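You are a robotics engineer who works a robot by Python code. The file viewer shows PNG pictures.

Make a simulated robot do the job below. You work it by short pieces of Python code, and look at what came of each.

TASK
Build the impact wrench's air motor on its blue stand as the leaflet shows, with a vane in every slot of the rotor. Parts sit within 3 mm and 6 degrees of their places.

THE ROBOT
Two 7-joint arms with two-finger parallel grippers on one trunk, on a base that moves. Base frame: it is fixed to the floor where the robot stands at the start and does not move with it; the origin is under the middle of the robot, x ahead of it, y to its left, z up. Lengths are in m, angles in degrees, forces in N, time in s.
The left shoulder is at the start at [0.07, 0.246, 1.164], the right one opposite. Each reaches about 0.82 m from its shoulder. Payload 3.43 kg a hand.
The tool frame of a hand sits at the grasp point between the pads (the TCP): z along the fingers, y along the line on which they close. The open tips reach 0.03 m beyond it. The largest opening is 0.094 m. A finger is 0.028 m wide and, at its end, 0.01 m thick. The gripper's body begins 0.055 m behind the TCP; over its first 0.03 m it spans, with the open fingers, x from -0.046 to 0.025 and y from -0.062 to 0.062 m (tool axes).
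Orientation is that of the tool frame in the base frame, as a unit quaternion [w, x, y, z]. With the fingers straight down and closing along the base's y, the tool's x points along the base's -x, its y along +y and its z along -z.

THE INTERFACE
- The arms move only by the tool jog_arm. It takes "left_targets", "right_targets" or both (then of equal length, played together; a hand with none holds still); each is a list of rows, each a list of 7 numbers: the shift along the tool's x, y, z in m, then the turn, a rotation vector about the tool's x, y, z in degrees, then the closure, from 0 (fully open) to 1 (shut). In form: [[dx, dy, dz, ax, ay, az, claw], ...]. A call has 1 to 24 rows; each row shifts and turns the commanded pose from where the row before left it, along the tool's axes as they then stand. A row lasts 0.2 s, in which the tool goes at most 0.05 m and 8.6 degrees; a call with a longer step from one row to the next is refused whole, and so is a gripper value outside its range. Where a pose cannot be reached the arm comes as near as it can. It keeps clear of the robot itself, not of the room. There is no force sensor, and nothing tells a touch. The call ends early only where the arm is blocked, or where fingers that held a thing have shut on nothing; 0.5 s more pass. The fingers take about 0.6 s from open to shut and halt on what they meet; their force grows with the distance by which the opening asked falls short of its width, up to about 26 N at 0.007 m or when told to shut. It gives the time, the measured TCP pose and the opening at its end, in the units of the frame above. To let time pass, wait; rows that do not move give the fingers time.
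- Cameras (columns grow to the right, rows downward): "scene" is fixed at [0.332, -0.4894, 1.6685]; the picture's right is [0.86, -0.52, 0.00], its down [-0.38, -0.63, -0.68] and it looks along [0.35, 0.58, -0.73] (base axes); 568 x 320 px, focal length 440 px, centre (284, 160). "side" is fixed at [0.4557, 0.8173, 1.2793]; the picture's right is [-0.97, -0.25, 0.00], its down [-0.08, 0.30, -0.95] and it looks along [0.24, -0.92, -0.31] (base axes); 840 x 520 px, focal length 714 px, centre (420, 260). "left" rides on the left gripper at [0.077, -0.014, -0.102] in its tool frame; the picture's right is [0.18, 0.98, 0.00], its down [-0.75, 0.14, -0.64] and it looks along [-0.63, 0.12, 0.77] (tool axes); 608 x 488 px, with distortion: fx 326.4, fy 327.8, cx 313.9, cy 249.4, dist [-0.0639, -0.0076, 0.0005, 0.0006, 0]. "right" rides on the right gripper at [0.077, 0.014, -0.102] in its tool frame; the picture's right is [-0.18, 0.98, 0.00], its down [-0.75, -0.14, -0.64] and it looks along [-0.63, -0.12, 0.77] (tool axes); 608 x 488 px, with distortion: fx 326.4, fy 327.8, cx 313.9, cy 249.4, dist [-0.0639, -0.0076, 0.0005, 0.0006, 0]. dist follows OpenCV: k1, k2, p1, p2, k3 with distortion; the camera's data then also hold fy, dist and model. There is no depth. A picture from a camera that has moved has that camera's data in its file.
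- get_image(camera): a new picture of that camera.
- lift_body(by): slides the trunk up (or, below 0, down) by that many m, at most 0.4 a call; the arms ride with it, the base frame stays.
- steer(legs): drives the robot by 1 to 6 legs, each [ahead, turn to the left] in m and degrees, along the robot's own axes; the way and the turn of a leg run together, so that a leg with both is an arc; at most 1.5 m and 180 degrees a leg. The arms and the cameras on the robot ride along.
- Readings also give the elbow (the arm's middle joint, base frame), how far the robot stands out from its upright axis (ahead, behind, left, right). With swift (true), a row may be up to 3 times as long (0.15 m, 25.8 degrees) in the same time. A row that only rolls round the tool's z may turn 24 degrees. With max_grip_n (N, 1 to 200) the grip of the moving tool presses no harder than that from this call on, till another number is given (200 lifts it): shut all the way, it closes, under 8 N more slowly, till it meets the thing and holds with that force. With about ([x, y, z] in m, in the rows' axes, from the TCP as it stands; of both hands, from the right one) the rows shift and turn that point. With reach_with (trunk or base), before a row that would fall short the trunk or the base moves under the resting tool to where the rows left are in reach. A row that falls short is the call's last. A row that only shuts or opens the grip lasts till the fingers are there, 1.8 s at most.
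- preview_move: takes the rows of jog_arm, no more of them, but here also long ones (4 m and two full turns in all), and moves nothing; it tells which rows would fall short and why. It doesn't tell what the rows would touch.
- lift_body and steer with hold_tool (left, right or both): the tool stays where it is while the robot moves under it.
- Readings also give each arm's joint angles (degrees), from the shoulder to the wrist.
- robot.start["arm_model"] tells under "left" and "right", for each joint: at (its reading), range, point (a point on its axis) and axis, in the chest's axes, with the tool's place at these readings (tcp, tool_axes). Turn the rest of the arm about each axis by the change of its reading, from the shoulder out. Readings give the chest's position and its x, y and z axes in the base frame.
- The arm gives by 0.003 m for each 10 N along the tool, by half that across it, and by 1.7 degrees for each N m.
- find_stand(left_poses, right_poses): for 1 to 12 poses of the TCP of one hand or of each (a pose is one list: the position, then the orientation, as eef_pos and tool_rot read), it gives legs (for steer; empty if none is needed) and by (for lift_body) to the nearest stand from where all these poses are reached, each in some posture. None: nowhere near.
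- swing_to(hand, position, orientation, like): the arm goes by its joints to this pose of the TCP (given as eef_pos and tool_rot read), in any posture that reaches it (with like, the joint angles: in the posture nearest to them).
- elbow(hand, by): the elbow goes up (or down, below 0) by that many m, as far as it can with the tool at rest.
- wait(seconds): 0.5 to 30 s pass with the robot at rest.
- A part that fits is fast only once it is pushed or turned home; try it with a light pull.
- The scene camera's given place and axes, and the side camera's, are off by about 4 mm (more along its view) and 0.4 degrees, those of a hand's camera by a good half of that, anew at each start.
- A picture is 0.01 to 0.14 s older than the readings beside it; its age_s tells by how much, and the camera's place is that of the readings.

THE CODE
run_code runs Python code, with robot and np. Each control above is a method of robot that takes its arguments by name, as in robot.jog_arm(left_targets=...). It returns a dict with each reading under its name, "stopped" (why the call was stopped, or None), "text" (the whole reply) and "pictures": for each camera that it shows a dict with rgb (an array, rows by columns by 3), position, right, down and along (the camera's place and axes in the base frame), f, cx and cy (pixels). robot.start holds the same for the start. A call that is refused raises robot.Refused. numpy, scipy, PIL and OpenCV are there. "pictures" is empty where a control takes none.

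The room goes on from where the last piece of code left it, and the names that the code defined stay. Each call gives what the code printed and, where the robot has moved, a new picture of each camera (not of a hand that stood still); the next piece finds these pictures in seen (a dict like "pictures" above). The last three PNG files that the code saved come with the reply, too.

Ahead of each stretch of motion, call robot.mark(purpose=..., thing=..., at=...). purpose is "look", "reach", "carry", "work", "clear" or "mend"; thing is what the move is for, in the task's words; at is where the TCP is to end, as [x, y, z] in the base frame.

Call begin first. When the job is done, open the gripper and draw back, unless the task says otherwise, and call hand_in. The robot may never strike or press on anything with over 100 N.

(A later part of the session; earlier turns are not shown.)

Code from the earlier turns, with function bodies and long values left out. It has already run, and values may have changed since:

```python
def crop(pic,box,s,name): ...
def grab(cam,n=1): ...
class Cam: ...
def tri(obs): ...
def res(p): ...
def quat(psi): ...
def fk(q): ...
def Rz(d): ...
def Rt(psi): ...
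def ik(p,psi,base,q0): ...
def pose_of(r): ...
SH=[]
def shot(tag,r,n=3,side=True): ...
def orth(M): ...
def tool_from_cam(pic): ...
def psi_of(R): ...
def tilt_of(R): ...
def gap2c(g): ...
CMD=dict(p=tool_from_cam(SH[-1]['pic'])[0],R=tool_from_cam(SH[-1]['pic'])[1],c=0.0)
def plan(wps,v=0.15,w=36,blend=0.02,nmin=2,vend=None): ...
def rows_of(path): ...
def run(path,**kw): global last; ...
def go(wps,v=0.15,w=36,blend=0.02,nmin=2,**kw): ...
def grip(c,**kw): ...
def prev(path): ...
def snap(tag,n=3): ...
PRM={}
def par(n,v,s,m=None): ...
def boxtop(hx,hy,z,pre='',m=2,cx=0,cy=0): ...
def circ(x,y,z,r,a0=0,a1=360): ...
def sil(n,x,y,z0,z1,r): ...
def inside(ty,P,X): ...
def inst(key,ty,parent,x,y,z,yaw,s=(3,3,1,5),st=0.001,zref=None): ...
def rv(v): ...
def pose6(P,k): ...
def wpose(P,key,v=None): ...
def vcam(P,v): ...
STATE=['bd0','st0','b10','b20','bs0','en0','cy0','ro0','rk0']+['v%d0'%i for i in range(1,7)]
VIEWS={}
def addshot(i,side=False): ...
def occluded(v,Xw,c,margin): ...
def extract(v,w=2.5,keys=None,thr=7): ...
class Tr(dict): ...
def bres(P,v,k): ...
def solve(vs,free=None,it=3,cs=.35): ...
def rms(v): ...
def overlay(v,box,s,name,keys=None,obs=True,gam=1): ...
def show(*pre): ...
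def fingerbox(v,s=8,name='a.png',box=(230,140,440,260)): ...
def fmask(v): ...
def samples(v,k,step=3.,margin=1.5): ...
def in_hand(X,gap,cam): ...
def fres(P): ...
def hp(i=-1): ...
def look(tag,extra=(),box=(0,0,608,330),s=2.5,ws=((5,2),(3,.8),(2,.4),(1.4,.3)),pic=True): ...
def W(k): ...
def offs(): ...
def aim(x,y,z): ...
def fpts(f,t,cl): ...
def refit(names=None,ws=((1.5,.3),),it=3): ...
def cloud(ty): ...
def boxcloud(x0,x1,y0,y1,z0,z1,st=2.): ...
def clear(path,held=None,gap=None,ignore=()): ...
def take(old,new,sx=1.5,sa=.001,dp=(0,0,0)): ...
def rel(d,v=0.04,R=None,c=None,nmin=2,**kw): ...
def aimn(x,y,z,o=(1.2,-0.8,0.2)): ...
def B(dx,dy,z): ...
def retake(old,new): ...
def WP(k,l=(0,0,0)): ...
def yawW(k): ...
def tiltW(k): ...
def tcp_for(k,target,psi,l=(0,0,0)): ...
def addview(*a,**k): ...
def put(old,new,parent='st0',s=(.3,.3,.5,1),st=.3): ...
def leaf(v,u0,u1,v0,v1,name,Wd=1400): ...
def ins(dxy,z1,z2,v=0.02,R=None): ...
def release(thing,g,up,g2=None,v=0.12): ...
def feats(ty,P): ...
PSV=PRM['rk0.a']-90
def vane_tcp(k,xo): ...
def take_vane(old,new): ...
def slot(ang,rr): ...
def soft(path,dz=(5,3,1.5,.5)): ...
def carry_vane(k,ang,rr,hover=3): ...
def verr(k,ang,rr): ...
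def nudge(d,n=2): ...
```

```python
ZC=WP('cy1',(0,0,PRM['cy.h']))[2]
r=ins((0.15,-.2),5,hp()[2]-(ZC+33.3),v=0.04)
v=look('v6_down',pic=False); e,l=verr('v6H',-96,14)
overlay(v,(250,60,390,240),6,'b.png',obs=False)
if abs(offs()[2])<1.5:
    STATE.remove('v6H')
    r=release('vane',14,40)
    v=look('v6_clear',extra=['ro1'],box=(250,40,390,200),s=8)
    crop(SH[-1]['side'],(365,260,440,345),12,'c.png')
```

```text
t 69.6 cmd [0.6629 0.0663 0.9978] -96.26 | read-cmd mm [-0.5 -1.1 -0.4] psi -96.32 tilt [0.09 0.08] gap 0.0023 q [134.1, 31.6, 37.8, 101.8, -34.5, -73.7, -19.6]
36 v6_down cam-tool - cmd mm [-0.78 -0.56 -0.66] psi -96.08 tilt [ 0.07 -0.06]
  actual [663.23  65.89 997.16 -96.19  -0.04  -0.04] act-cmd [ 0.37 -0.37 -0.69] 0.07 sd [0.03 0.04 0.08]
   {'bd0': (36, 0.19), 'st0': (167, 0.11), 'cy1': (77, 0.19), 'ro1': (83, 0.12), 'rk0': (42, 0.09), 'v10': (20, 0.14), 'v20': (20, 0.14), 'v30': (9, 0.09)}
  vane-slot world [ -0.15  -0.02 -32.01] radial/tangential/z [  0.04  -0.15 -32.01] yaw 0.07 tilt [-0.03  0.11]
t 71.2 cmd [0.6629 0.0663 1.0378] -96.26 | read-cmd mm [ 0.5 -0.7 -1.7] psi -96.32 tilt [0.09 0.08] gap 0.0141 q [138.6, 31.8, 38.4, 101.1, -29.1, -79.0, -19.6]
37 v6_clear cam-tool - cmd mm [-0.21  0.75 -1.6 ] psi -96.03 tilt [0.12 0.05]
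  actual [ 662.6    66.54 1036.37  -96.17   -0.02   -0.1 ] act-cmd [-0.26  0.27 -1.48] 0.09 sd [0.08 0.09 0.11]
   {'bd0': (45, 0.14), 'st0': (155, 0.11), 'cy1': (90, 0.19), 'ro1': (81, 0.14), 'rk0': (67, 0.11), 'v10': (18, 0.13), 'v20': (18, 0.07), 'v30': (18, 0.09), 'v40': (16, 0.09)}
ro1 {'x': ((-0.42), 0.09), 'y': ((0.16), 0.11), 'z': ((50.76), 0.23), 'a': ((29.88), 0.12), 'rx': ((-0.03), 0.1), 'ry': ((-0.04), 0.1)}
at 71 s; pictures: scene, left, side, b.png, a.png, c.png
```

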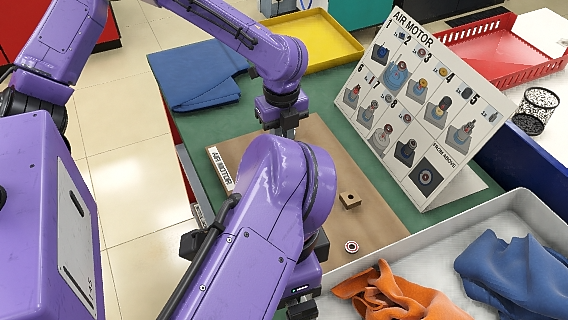

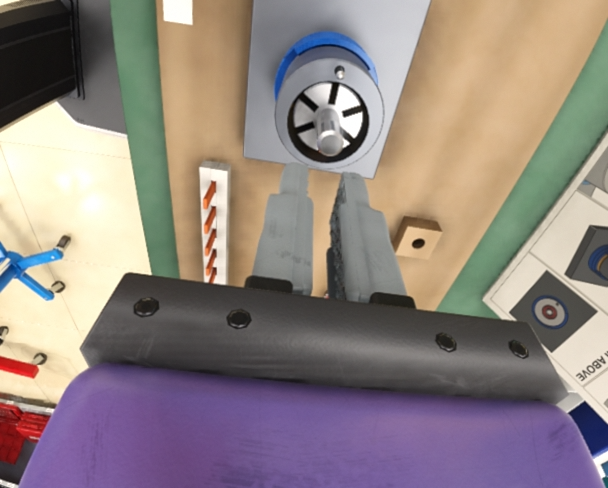

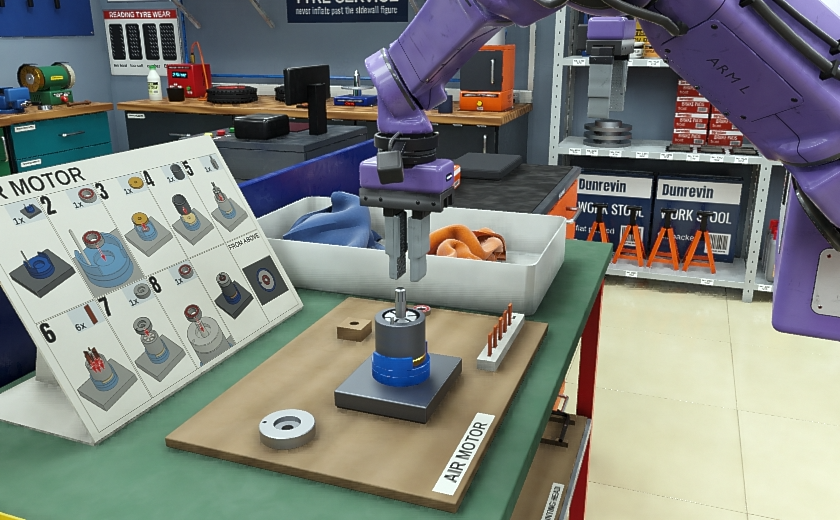

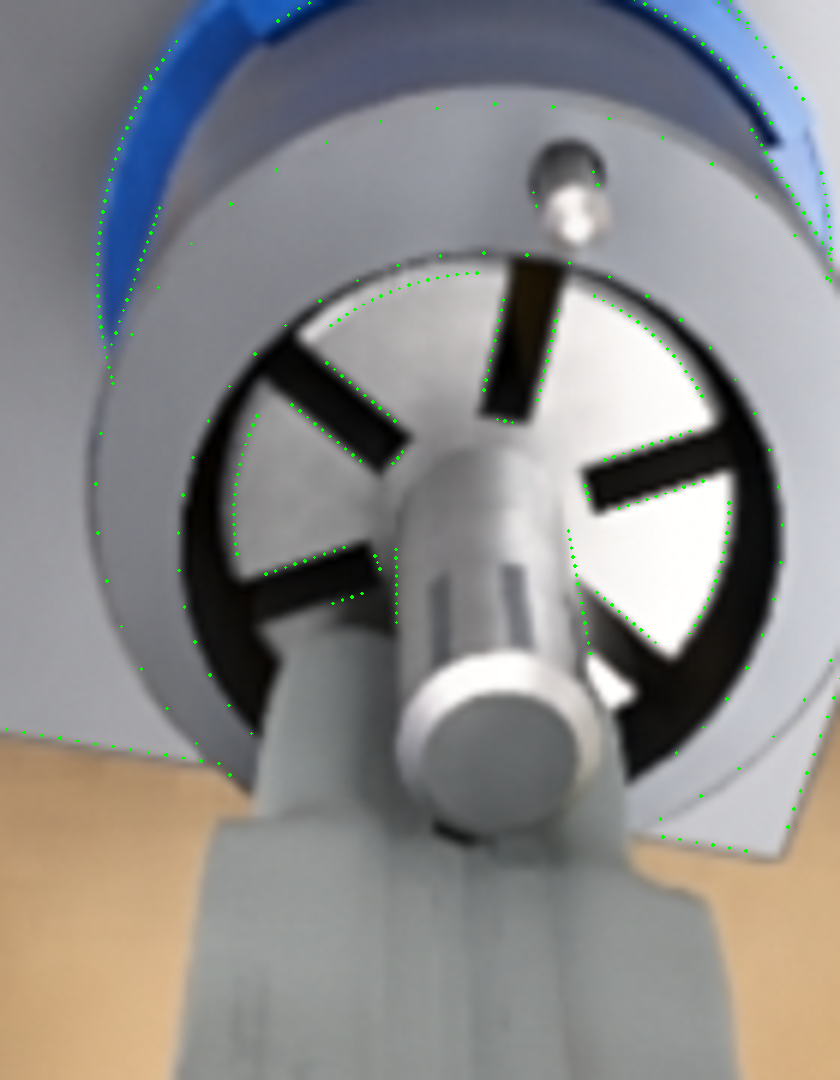

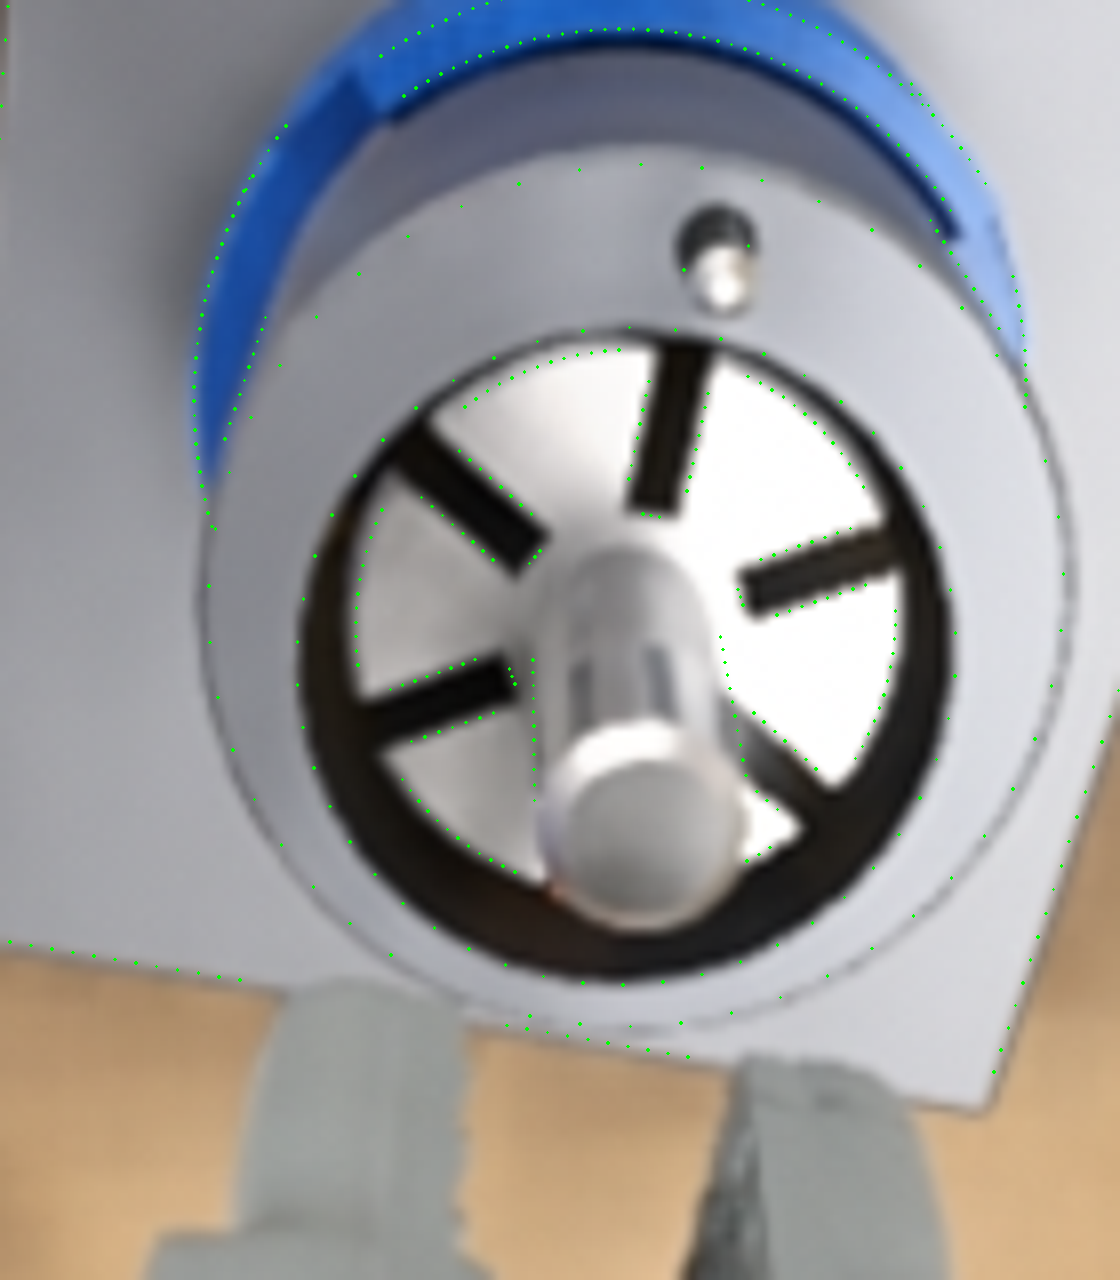

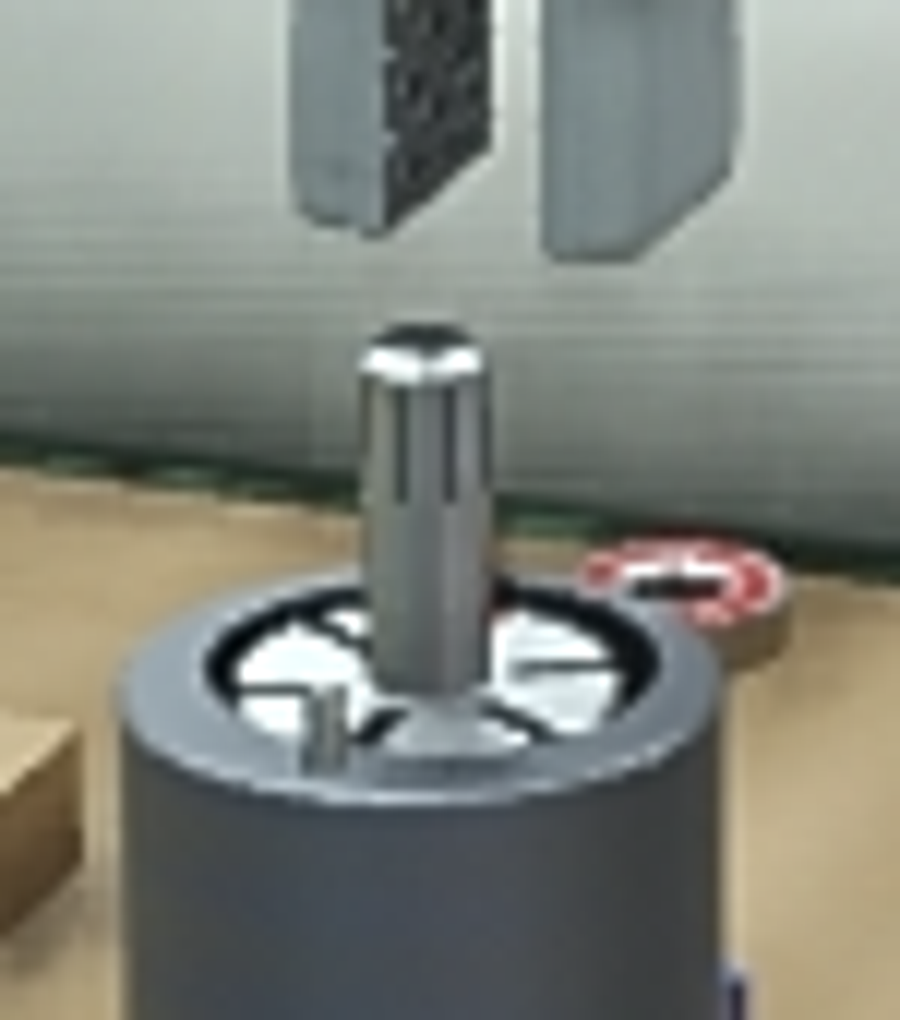

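```python
OFFR=np.array([0.7,-.5,-.1]); OFF=np.array([0.5,-.55,0])
def fetch(old,new,xo):
    T=vane_tcp(old,xo); p0=CMD['p']*1000+OFF
    robot.mark(purpose='reach',thing='vane',at=[float(x) for x in T/1000])
    mid=p0+(T-p0)*.55; mid[2]=p0[2]-(10 if np.linalg.norm((T-p0)[:2])>150 else 2); ps0=(psi_of(CMD['R'])+270)%360-270
    path=soft(plan([(aimn(*mid,OFFR),ps0+(PSV-ps0)*.55,gap2c(.017)),(aimn(*(T+[0,0,40]),OFFR),PSV,None),(aimn(*(T+[0,0,10]),OFFR),PSV,None)],v=0.17,w=40,blend=0.018),dz=(5.5,3.2,1.3))
    clear(path); return path,T
def close_vane(old,new,xo):
    v=look(old+'_at',pic=False); d=vane_tcp(old,xo)-hp()[:3]; e=Rz(-PSV)@d; print('err in hand axes',e)
    assert abs(e).max()<2.5
    if abs(e[1])>.55 or abs(e[0])>.9:
        p=CMD['p']+np.array([d[0]*.75,d[1]*.6,0])/1000; run([(p,CMD['R'],CMD['c']),(p,CMD['R'],CMD['c']),(p,CMD['R'],1.0)])
    else: grip(1.0)
    STATE.remove(old); v=look(old+'_grip',pic=False); take_vane(old,new); STATE.append(new); overlay(v,(280,100,380,220),7,'c.png',obs=False)
    assert 0.0012<last['left_finger_gap']<0.004
path,T=fetch('v50','v5H',-9); r=run(path)
close_vane('v50','v5H',-9)
path,T=carry_vane('v5H',-36,14); clear(path,'v5H',gap=3); prev(path)
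```

```text
clearance 13 11.1f-ro1 16.8f-ro1 - - - - - - 9.6f-v50 6.4f-v50 6.4f-v50 6.4f-v50 6.4f-v50
t 74.4 cmd [ 0.5632 -0.1144  0.935 ] -96.24 | read-cmd mm [-0.8 -0.1 -0.8] psi -96.32 tilt [0.09 0.08] gap 0.0171 q [125.8, 1.8, 46.3, 97.9, -33.9, -60.1, -1.1]
38 v50_at cam-tool - cmd mm [-1.35  0.52 -1.12] psi -96.14 tilt [0.1  0.05]
  actual [ 563.3  -113.47  934.45  -96.17    0.01   -0.15] act-cmd [ 0.08  0.95 -0.51] 0.06 sd [0.03 0.07 0.17]
   {'bd0': (26, 0.11), 'b20': (62, 0.11), 'rk0': (46, 0.33), 'v30': (19, 0.07), 'v40': (24, 0.11), 'v50': (22, 0.28)}
err in hand axes [1.3767 0.7697 0.4111]
t 75.2 cmd [ 0.5637 -0.1153  0.935 ] -96.24 | read-cmd mm [-1.2 -0.  -1.5] psi -96.32 tilt [0.09 0.08] gap 0.0019 q [125.7, 1.7, 46.3, 97.7, -33.8, -60.2, -1.1]
39 v50_grip cam-tool - cmd mm [-0.19  0.33 -0.29] psi -96.1 tilt [ 0.08 -0.05]
  actual [ 563.54 -114.46  934.15  -96.17   -0.02   -0.15] act-cmd [-0.14  0.84 -0.81] 0.07 sd [0.04 0.07 0.19]
   {'bd0': (30, 0.15), 'b20': (62, 0.12), 'rk0': (40, 0.25), 'v30': (18, 0.05), 'v40': (24, 0.14)}
vane in hand [ -8.5771   0.2655 -63.3868]
target [ 683.9481   74.8093 1031.3251] -36.41536335206175
clearance 16 0.3h-rk0 1.2h-rk0 13.7h-v40 18.9h-v40 - - - - - 17.8h-ro1 4.6h-ro1 2.9h-ro1 2.9h-ro1 2.9h-ro1 2.9h-ro1 2.8h-ro1
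16 every row is in reach
at 75 s; pictures: scene, left, side, c.png
```

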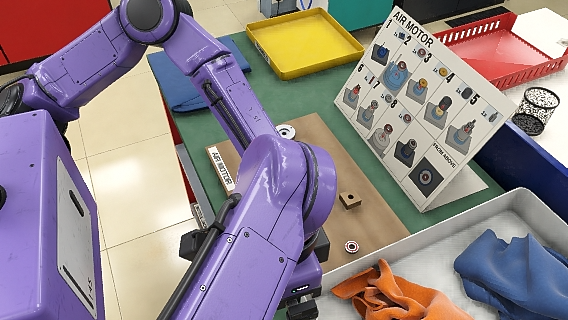

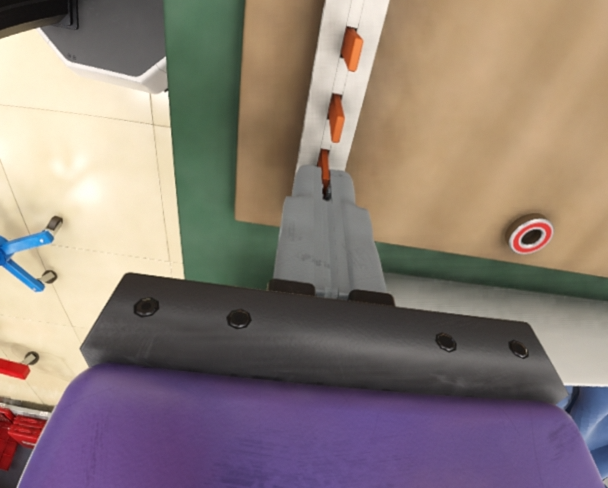

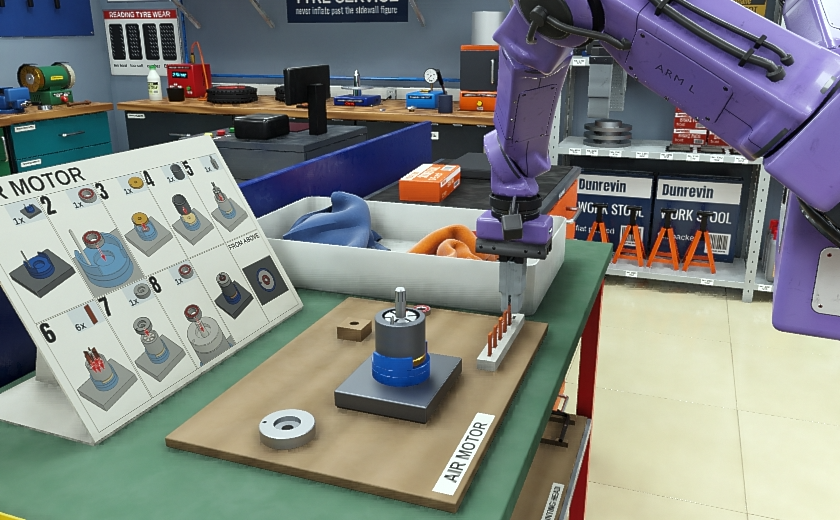

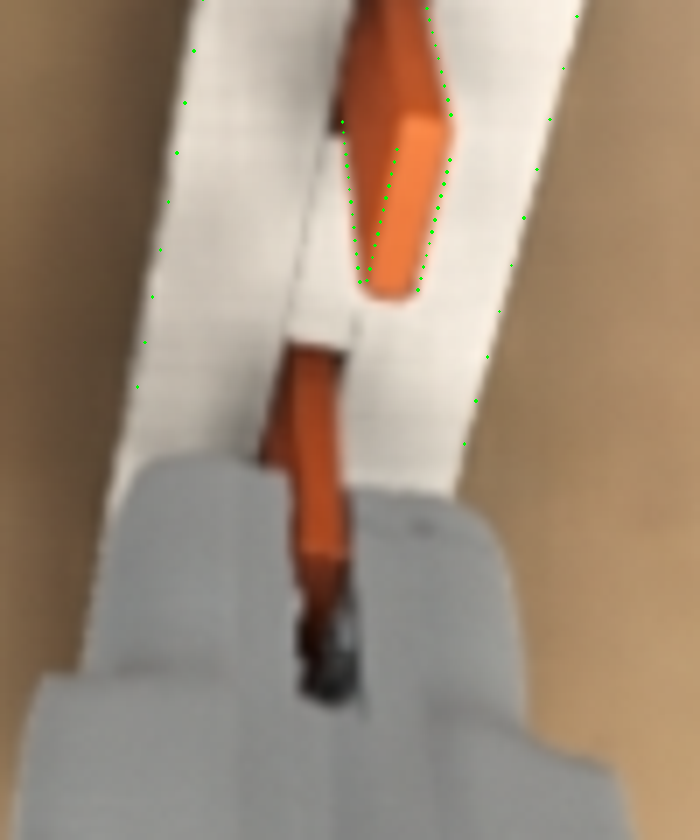

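```python
def carry_vane(k,ang,rr,hover=2.5):
    P_,a=slot(ang,rr); ps=a if PRM[k+'.x']<0 else a-180
    T=tcp_for(k,P_+[0,0,hover],ps); p0=CMD['p']*1000+OFF; out=Rz(a)@[1,0,0]
    u=(p0-T)*[1,1,0]; u/=np.linalg.norm(u)
    wps=[(aimn(p0[0],p0[1],p0[2]+52,OFF),None,None)]
    if out@u>0.5: wps+=[(aimn(*(T+45*u+[0,0,24]),OFF),ps+(PSV-ps)*.2,None)]
    else: wps+=[(aimn(*(T+45*u+22*out+[0,0,26]),OFF),ps+(PSV-ps)*.25,None),(aimn(*(T+9*out+[0,0,26]),OFF),ps,None)]
    wps+=[(aimn(*(T+1.5*out+[0,0,18]),OFF),ps,None),(aimn(*(T+[0,0,10]),OFF),ps,None)]
    path=soft(plan(wps,v=0.16,w=40,blend=.012),dz=(5.5,3.2,1.3)); print('target',T,ps)
    return path,T
OFF=np.array([0.2,0.1,-.4])
path,T=carry_vane('v5H',-36,14); clear(path,'v5H',gap=3)
robot.mark(purpose='carry',thing='vane',at=[T[0]/1e3,T[1]/1e3,0.998])
r=run(path)
v=look('v5_over',extra=['ro1'],box=(250,40,390,210),s=8); verr('v5H',-36,14)
```

```text
target [ 683.9481   74.8093 1030.8251] -36.41536335206175
clearance 16 0.3h-rk0 0.4h-rk0 14.8h-v40 16.2h-v40 - - - - - - 15.2h-ro1 5.4h-ro1 3.5h-ro1 3.5h-ro1 3.5h-ro1 2.7h-ro1
t 78.8 cmd [0.6837 0.0747 1.0312] -36.42 | read-cmd mm [-0.   0.3 -0.8] psi -36.47 tilt [0. 0.] gap 0.0019 q [143.5, 20.5, 24.9, 96.9, -16.8, -69.7, 24.9]
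40 v5_over cam-tool - cmd mm [0.16 0.23 0.3 ] psi -36.42 tilt [ 0.09 -0.03]
  actual [ 683.15   74.41 1030.95  -36.36   -0.04   -0.04] act-cmd [-0.6  -0.3  -0.27] 0.06 sd [0.07 0.05 0.06]
   {'bd0': (71, 0.16), 'st0': (169, 0.1), 'b20': (50, 0.1), 'en0': (95, 0.15), 'cy1': (86, 0.19), 'ro1': (79, 0.11), 'rk0': (89, 0.41), 'v10': (13, 0.3), 'v20': (12, 0.32), 'v30': (10, 0.31), 'v40': (10, 0.11), 'v5H': (2, 0.23)}
ro1 {'x': ((-0.42), 0.12), 'y': ((0.03), 0.08), 'z': ((50.56), 0.22), 'a': ((29.84), 0.11), 'rx': ((-0.03), 0.09), 'ry': ((-0.03), 0.1)}
  vane-slot world [-0.75 -0.32  2.82] radial/tangential/z [-0.41 -0.71  2.82] yaw 0.1 tilt [-0.04  0.04]
at 79 s; pictures: scene, left, side, a.png
```

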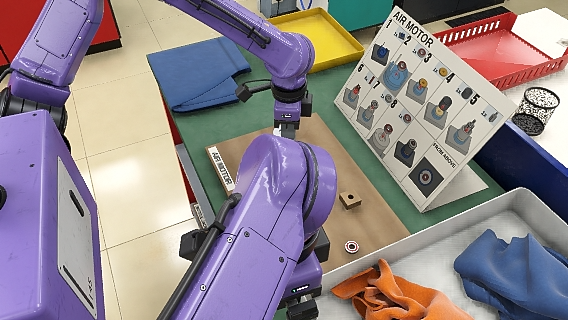

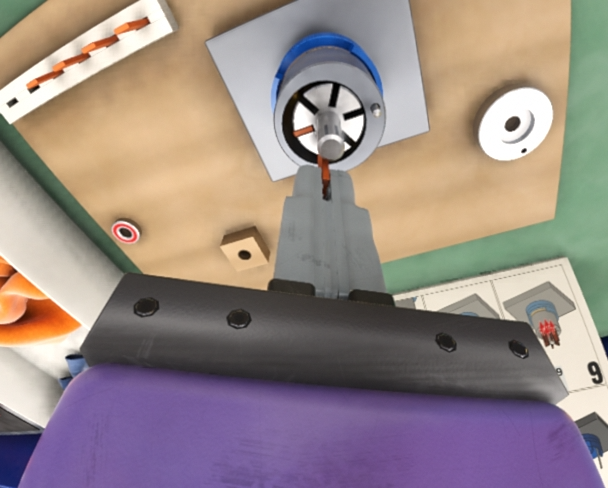

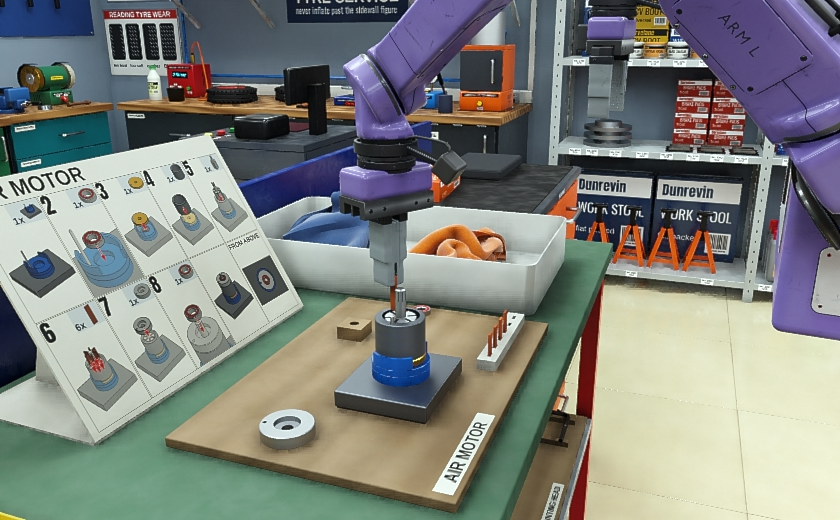

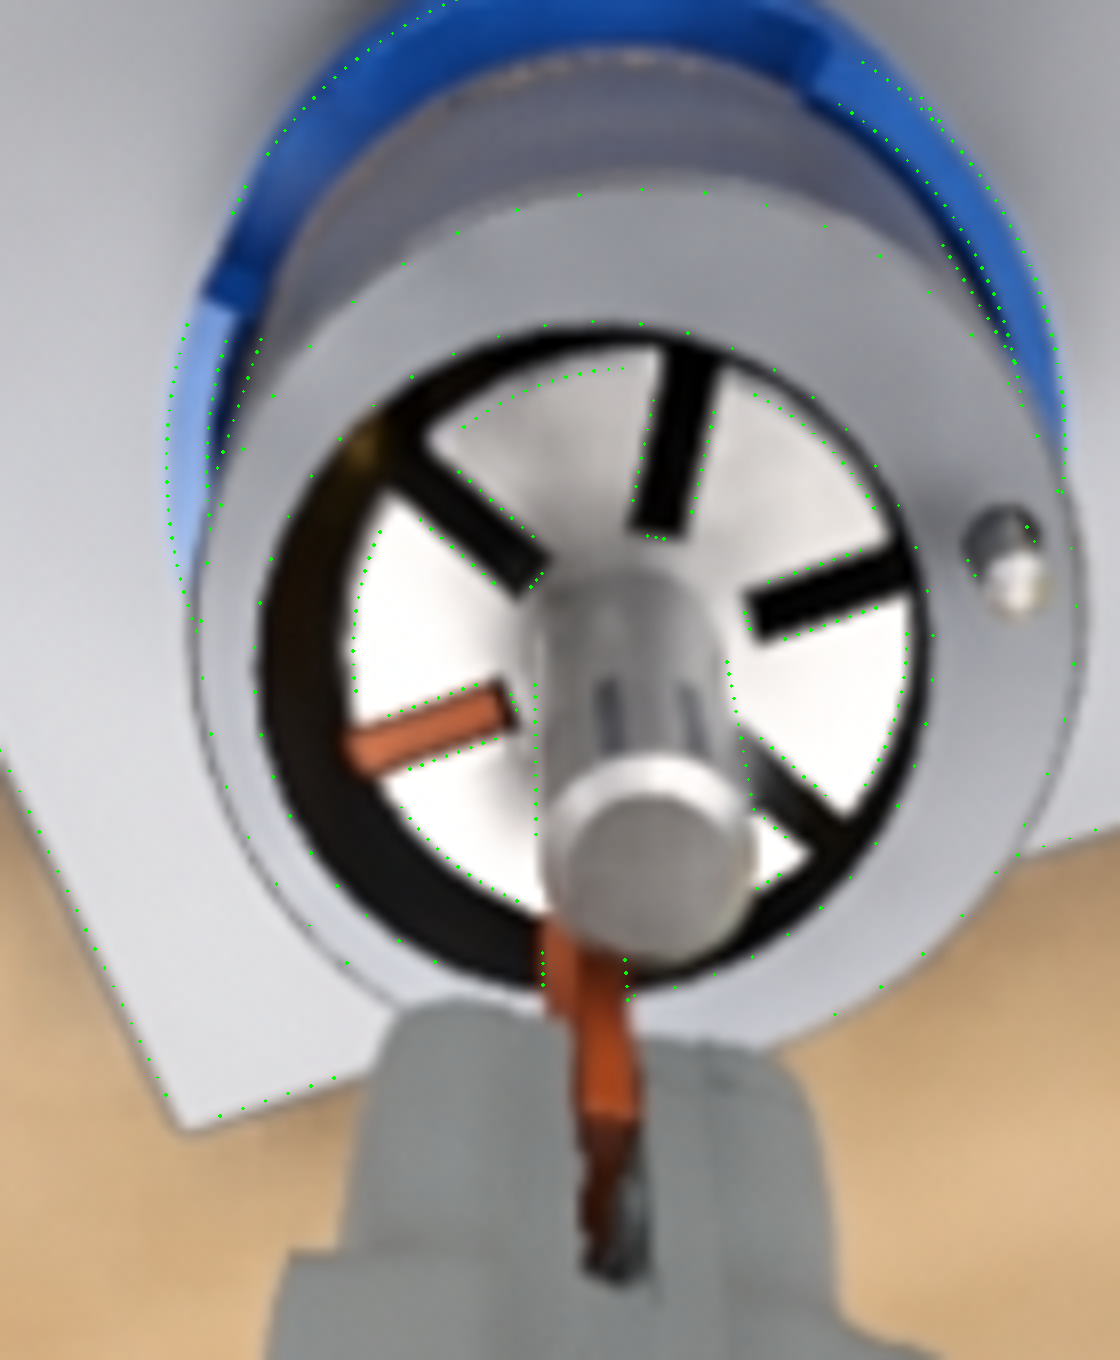

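```python
def align(k,ang,rr,tol=.33,rtol=(-.6,1.2),n=2):
    e,l=verr(k,ang,rr)
    for i in range(n+1):
        if abs(l[1])<tol and rtol[0]<l[0]<rtol[1]: return True
        if i==n: return False
        nudge([-e[0],-e[1],min(0,1.2-e[2])],n=3); look(k+'_mouth',pic=False); e,l=verr(k,ang,rr)
def enter(k,ang,rr):
    e,l=verr(k,ang,rr); z0=offs()[2]
    nudge([-e[0]*.3,-e[1]*.3,-e[2]-4.2],n=3 if e[2]<2 else 4)
    v=look(k+'_in',box=(250,60,390,220),s=7); e,l=verr(k,ang,rr); print('lag',offs()[2]-z0); return e[2]<-3.0
if align('v5H',-36,14): ok=enter('v5H',-36,14); print(ok)
```

```text
vane-slot world [-0.75 -0.32  2.82] radial/tangential/z [-0.41 -0.71  2.82] yaw 0.1 tilt [-0.04  0.04]
t 79.6 cmd [0.6845 0.075  1.0296] -36.42 | read-cmd mm [ 0.4 -0.6  0.2] psi -36.47 tilt [0. 0.] gap 0.0019 q [143.2, 20.5, 24.8, 96.5, -16.9, -69.6, 24.7]
41 v5H_mouth cam-tool - cmd mm [ 0.47 -0.13  1.  ] psi -36.43 tilt [ 0.07 -0.04]
  actual [ 684.57   74.59 1029.97  -36.37   -0.05   -0.07] act-cmd [ 0.07 -0.45  0.36] 0.05 sd [0.04 0.03 0.06]
   {'bd0': (70, 0.12), 'st0': (169, 0.1), 'b20': (50, 0.12), 'en0': (94, 0.14), 'cy1': (85, 0.18), 'ro1': (79, 0.11), 'rk0': (86, 0.45), 'v10': (15, 0.2), 'v20': (12, 0.34), 'v30': (11, 0.3), 'v40': (8, 0.06), 'v5H': (2, 0.85)}
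  vane-slot world [ 0.71 -0.16  1.83] radial/tangential/z [0.67 0.3  1.83] yaw 0.09 tilt [-0.07  0.05]
  vane-slot world [ 0.71 -0.16  1.83] radial/tangential/z [0.67 0.3  1.83] yaw 0.09 tilt [-0.07  0.05]
t 80.5 cmd [0.6843 0.0751 1.0236] -36.42 | read-cmd mm [ 1.2 -0.6 -0.4] psi -36.47 tilt [0. 0.] gap 0.0019 q [142.5, 20.3, 24.7, 96.6, -17.4, -68.7, 24.5]
42 v5H_in cam-tool - cmd mm [ 1.4  -0.36  0.58] psi -36.42 tilt [0.13 0.02]
  actual [ 685.07   74.44 1023.74  -36.38   -0.03   -0.04] act-cmd [ 0.78 -0.64  0.16] 0.04 sd [0.04 0.03 0.05]
   {'bd0': (70, 0.12), 'st0': (166, 0.09), 'b20': (50, 0.12), 'en0': (91, 0.17), 'cy1': (84, 0.19), 'ro1': (77, 0.11), 'rk0': (80, 0.51), 'v10': (16, 0.22), 'v20': (14, 0.26), 'v30': (10, 0.17), 'v40': (9, 0.04)}
  vane-slot world [ 1.18 -0.28 -4.39] radial/tangential/z [ 1.11  0.47 -4.39] yaw 0.07 tilt [-0.04  0.03]
lag -0.19885779202468257
True
at 81 s; pictures: scene, left, side, a.png
```

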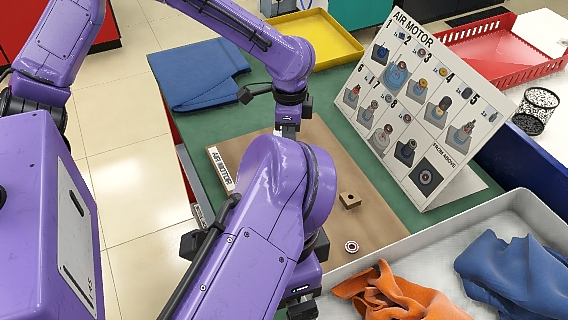

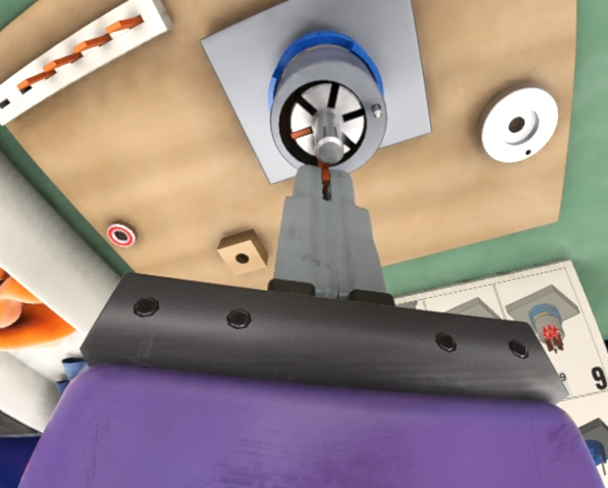

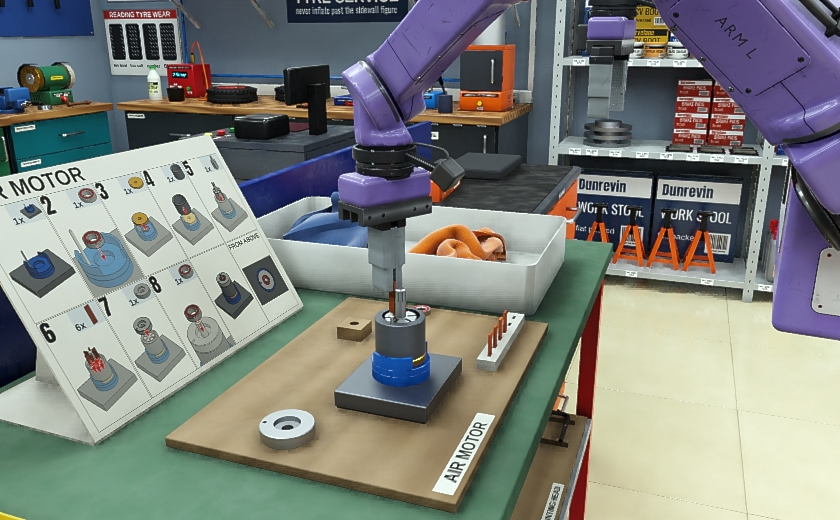

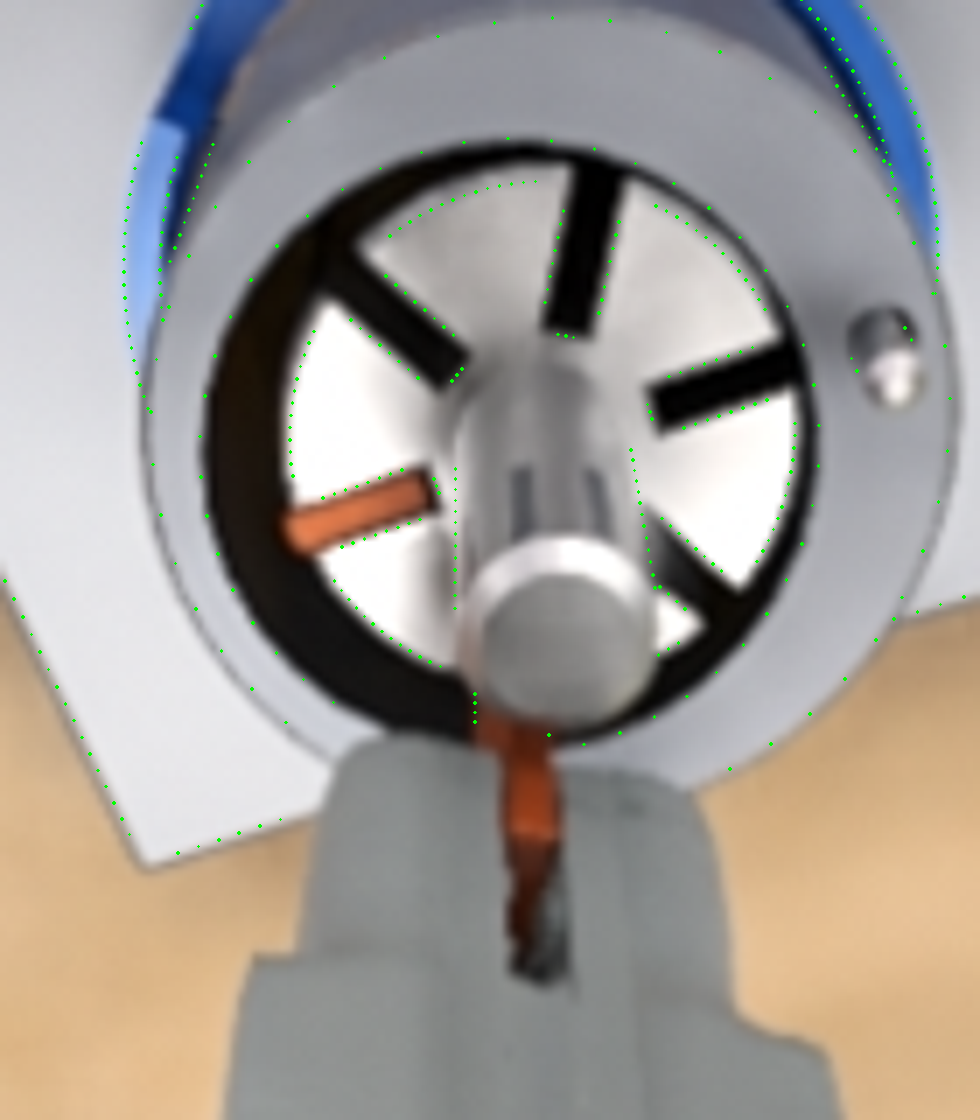

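```python
def finish(k,ang,rr,tip=2.3,up=None):
    e,l=verr(k,ang,rr)
    ins((-e[0]*.8,-e[1]*.8),8,hp()[2]-(ZC+31.2+tip),v=0.04)
    v=look(k+'_down',pic=False); e,l=verr(k,ang,rr)
    assert abs(offs()[2])<1.5
    STATE.remove(k); release('vane',14,up or 42.3-tip)
    v=look(k+'_clear',extra=['ro1'],box=(240,40,400,280),s=5.5)
    crop(SH[-1]['side'],(365,260,440,345),9,'b.png')
finish('v5H',-36,13.8)
OFF=np.array([0.6,-.5,-.1]); OFFR=np.array([0.3,.2,-.4])
path,T=fetch('v40','v4H',-9); r=run(path)
close_vane('v40','v4H',-9)
path,T=carry_vane('v4H',-156,14); clear(path,'v4H',gap=3); prev(path)
```

```text
vane-slot world [ 1.34 -0.4  -4.39] radial/tangential/z [ 1.31  0.47 -4.39] yaw 0.07 tilt [-0.04  0.03]
t 82.1 cmd [0.6832 0.0754 0.9981] -36.42 | read-cmd mm [ 1.6  0.4 -0.1] psi -36.47 tilt [ 0.07 -0.14] gap 0.0019 q [140.0, 20.7, 24.6, 97.6, -20.8, -65.1, 24.8]
43 v5H_down cam-tool - cmd mm [ 0.62  1.15 -0.41] psi -36.35 tilt [ 0.14 -0.01]
  actual [683.71  75.11 998.67 -36.39  -0.03  -0.08] act-cmd [ 0.49 -0.29  0.58] 0.03 sd [0.03 0.02 0.05]
   {'bd0': (62, 0.19), 'st0': (184, 0.11), 'b20': (17, 0.07), 'en0': (88, 0.11), 'cy1': (76, 0.31), 'ro1': (85, 0.15), 'rk0': (71, 0.51), 'v10': (17, 0.18), 'v20': (16, 0.2), 'v30': (11, 0.37), 'v40': (3, 0.02)}
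  vane-slot world [  0.01   0.28 -29.47] radial/tangential/z [ -0.15   0.23 -29.47] yaw 0.07 tilt [-0.08  0.03]
t 83.7 cmd [0.6832 0.0754 1.0381] -36.42 | read-cmd mm [-0.8 -1.5 -2. ] psi -36.47 tilt [ 0.22 -0.07] gap 0.0141 q [143.9, 20.9, 25.2, 96.6, -16.5, -70.8, 25.2]
44 v5H_clear cam-tool - cmd mm [ 1.16 -0.95 -0.95] psi -36.34 tilt [ 0.16 -0.08]
  actual [ 683.6    74.82 1036.46  -36.36   -0.09   -0.15] act-cmd [ 0.38 -0.58 -1.63] 0.05 sd [0.08 0.05 0.06]
   {'bd0': (72, 0.15), 'st0': (155, 0.1), 'b20': (50, 0.11), 'en0': (96, 0.16), 'cy1': (94, 0.17), 'ro1': (76, 0.1), 'rk0': (89, 0.49), 'v10': (12, 0.27), 'v20': (12, 0.39), 'v30': (11, 0.3), 'v40': (10, 0.11)}
ro1 {'x': ((-0.53), 0.12), 'y': ((0.08), 0.08), 'z': ((50.66), 0.23), 'a': ((29.91), 0.12), 'rx': ((-0.01), 0.09), 'ry': ((-0.03), 0.1)}
clearance 14 10.1f-ro1 9.7f-ro1 12.7f-ro1 - - - - - - 10.4f-v40 7.3f-v40 7.3f-v40 7.3f-v40 7.3f-v40
t 86.8 cmd [ 0.5664 -0.0893  0.9353] -96.24 | read-cmd mm [-0.6 -0.4  0.3] psi -96.32 tilt [0.09 0.24] gap 0.0169 q [127.2, 5.5, 45.1, 101.6, -35.4, -59.7, -2.0]
45 v40_at cam-tool - cmd mm [-0.16 -1.73  1.53] psi -96.31 tilt [0.07 0.16]
  actual [566.85 -89.9  935.83 -96.25   0.13  -0.12] act-cmd [ 0.42 -0.61  0.57] -0.02 sd [0.04 0.08 0.18]
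   {'bd0': (26, 0.2), 'b20': (60, 0.14), 'rk0': (52, 0.18), 'v20': (16, 0.11), 'v30': (21, 0.19), 'v40': (21, 0.26)}
err in hand axes [-0.7931 -0.2084 -0.9694]
t 87.3 cmd [ 0.5664 -0.0893  0.9353] -96.24 | read-cmd mm [-0.4 -0.6  0.2] psi -96.32 tilt [0.09 0.24] gap 0.0019 q [127.1, 5.5, 45.1, 101.5, -35.4, -59.7, -2.1]
46 v40_grip cam-tool - cmd mm [ 0.04 -1.82  1.42] psi -96.31 tilt [0.07 0.17]
  actual [566.98 -90.09 935.67 -96.25   0.15  -0.15] act-cmd [ 0.55 -0.8   0.4 ] -0.01 sd [0.04 0.08 0.2 ]
   {'bd0': (29, 0.24), 'b20': (60, 0.12), 'rk0': (41, 0.21), 'v20': (15, 0.09), 'v30': (22, 0.13)}
vane in hand [ -9.7817  -0.5056 -64.9286]
target [ 643.8987   78.8107 1032.2418] -156.3852368196856
clearance 15 0.5h-rk0 0.5h-rk0 15.3h-v30 16.8h-v30 - - - - - 21.9h-ro1 6.2h-ro1 4.1h-ro1 4.1h-ro1 4.1h-ro1 3.6h-ro1
15 every row is in reach
at 87 s; pictures: scene, left, side, a.png, b.png, c.png
```

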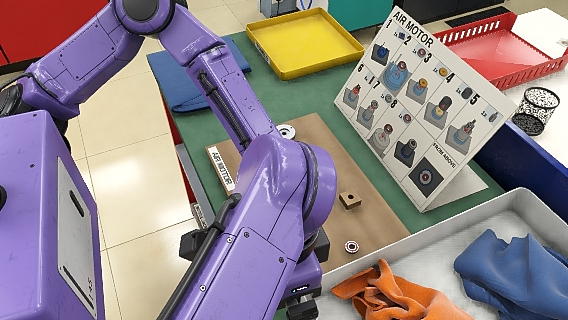

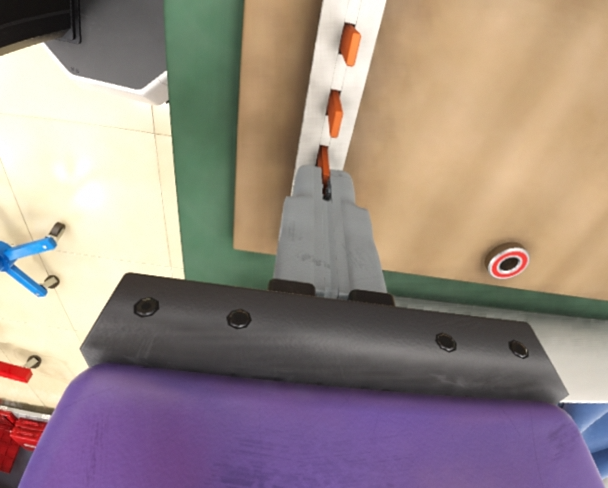

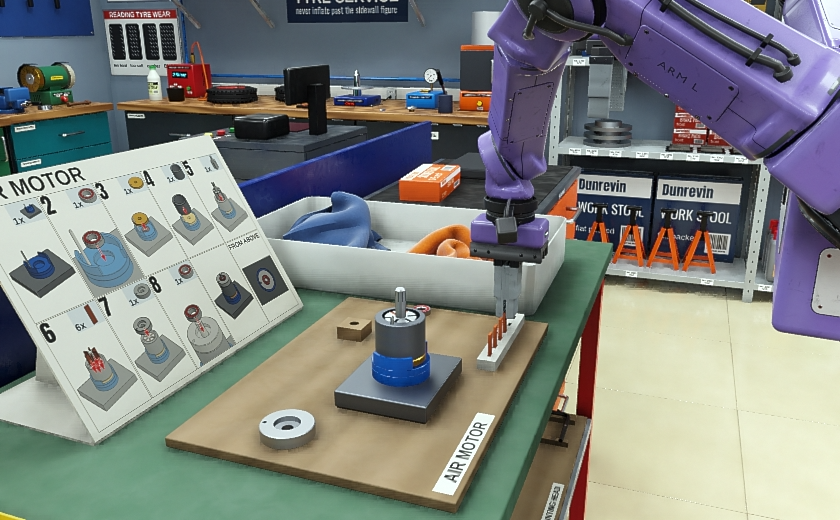

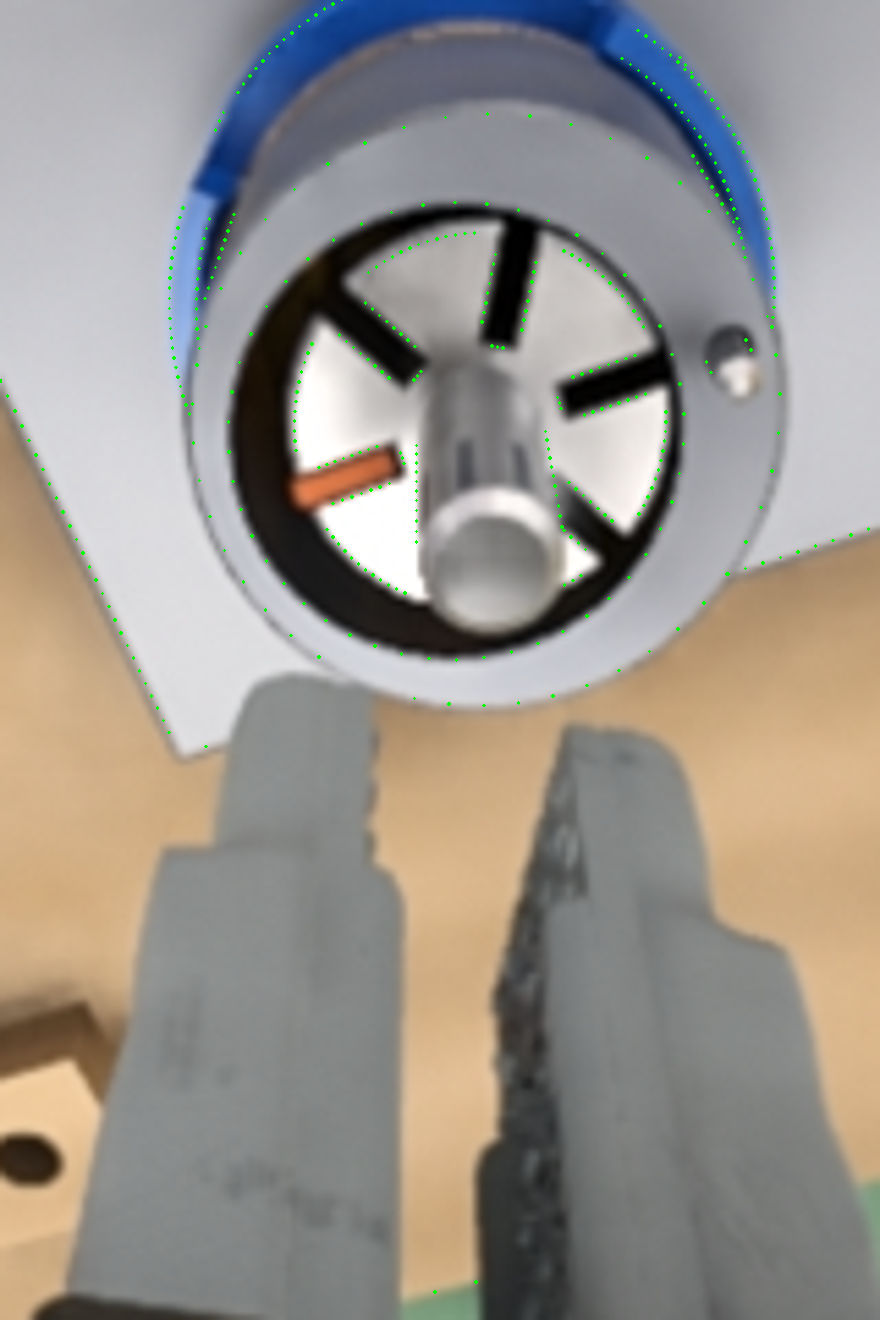

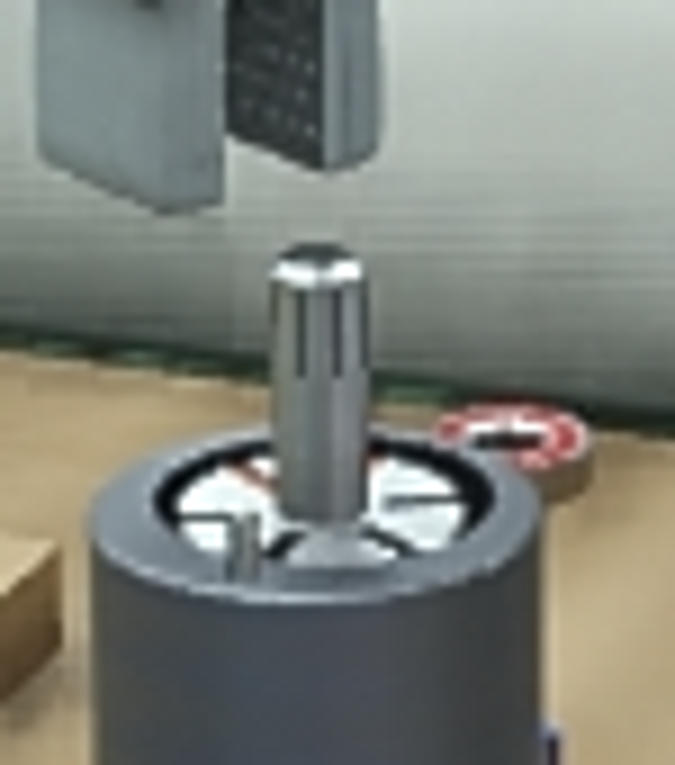

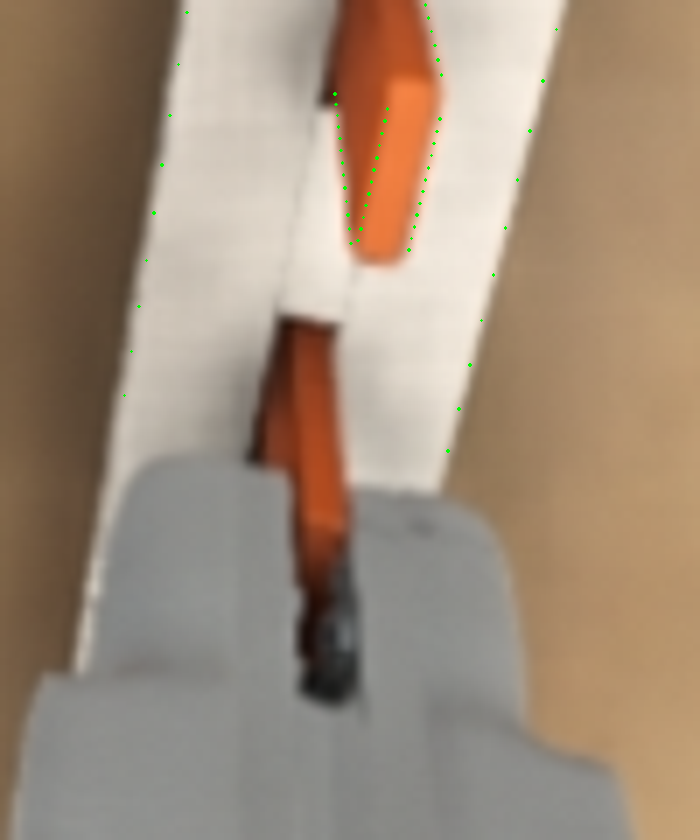

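```python
def align(k,ang,rr,tol=.33,rtol=(-.6,1.2),n=2):
    e,l=verr(k,ang,rr)
    for i in range(n+1):
        tr=offs()-OFF; a=slot(ang,rr)[1]; lp=Rz(-a)@(e-.5*tr)
        if abs(l[1])<tol and rtol[0]<l[0]<rtol[1] and (e[2]<2 or abs(lp[1])<tol): return True
        if i==n: return False
        c=-e+.5*tr
        nudge([c[0],c[1],min(0,1.2-e[2]+.5*tr[2])],n=3); look(k+'_mouth',pic=False); e,l=verr(k,ang,rr)
def enter(k,ang,rr):
    e,l=verr(k,ang,rr); z0=offs()[2]; c=(-e+.5*(offs()-OFF))*.6
    nudge([c[0],c[1],-e[2]-4.2],n=3 if e[2]<2 else 4)
    v=look(k+'_in',box=(250,60,390,220),s=7); e,l=verr(k,ang,rr); print('lag',offs()[2]-z0); return e[2]<-2.8
robot.mark(purpose='carry',thing='vane',at=[T[0]/1e3,T[1]/1e3,0.998])
r=run(path)
v=look('v4_over',extra=['ro1'],box=(250,40,390,210),s=8); verr('v4H',-156,14)
overlay(VIEWS['S%d'%(len(SH)-1)],(370,255,445,335),12,'b.png',keys=['v4H','ro1'])
```

```text
t 90.8 cmd [0.6433 0.0793 1.0323] -156.39 | read-cmd mm [-0.2 -1.  -0.3] psi -156.57 tilt [ 0.07 -0.34] gap 0.0019 q [129.6, 44.2, 52.4, 107.0, -38.9, -89.8, -67.8]
47 v4_over cam-tool - cmd mm [-1.01 -0.68 -0.55] psi -156.52 tilt [ 0.01 -0.26]
  actual [ 642.9    78.26 1031.95 -156.55   -0.35   -0.11] act-cmd [-0.4  -1.05 -0.39] -0.17 sd [0.08 0.05 0.08]
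   {'bd0': (140, 0.11), 'st0': (168, 0.09), 'b20': (46, 0.14), 'cy1': (92, 0.21), 'ro1': (78, 0.1), 'rk0': (46, 0.09), 'v4H': (4, 0.09)}
ro1 {'x': ((-0.4), 0.1), 'y': ((0.17), 0.1), 'z': ((50.56), 0.22), 'a': ((30.04), 0.13), 'rx': ((-0.03), 0.09), 'ry': ((-0.01), 0.09)}
  vane-slot world [-1.04 -1.03  2.29] radial/tangential/z [1.37 0.53 2.29] yaw -0.3 tilt [0.04 0.41]
at 91 s; pictures: scene, left, side, a.png, b.png
```

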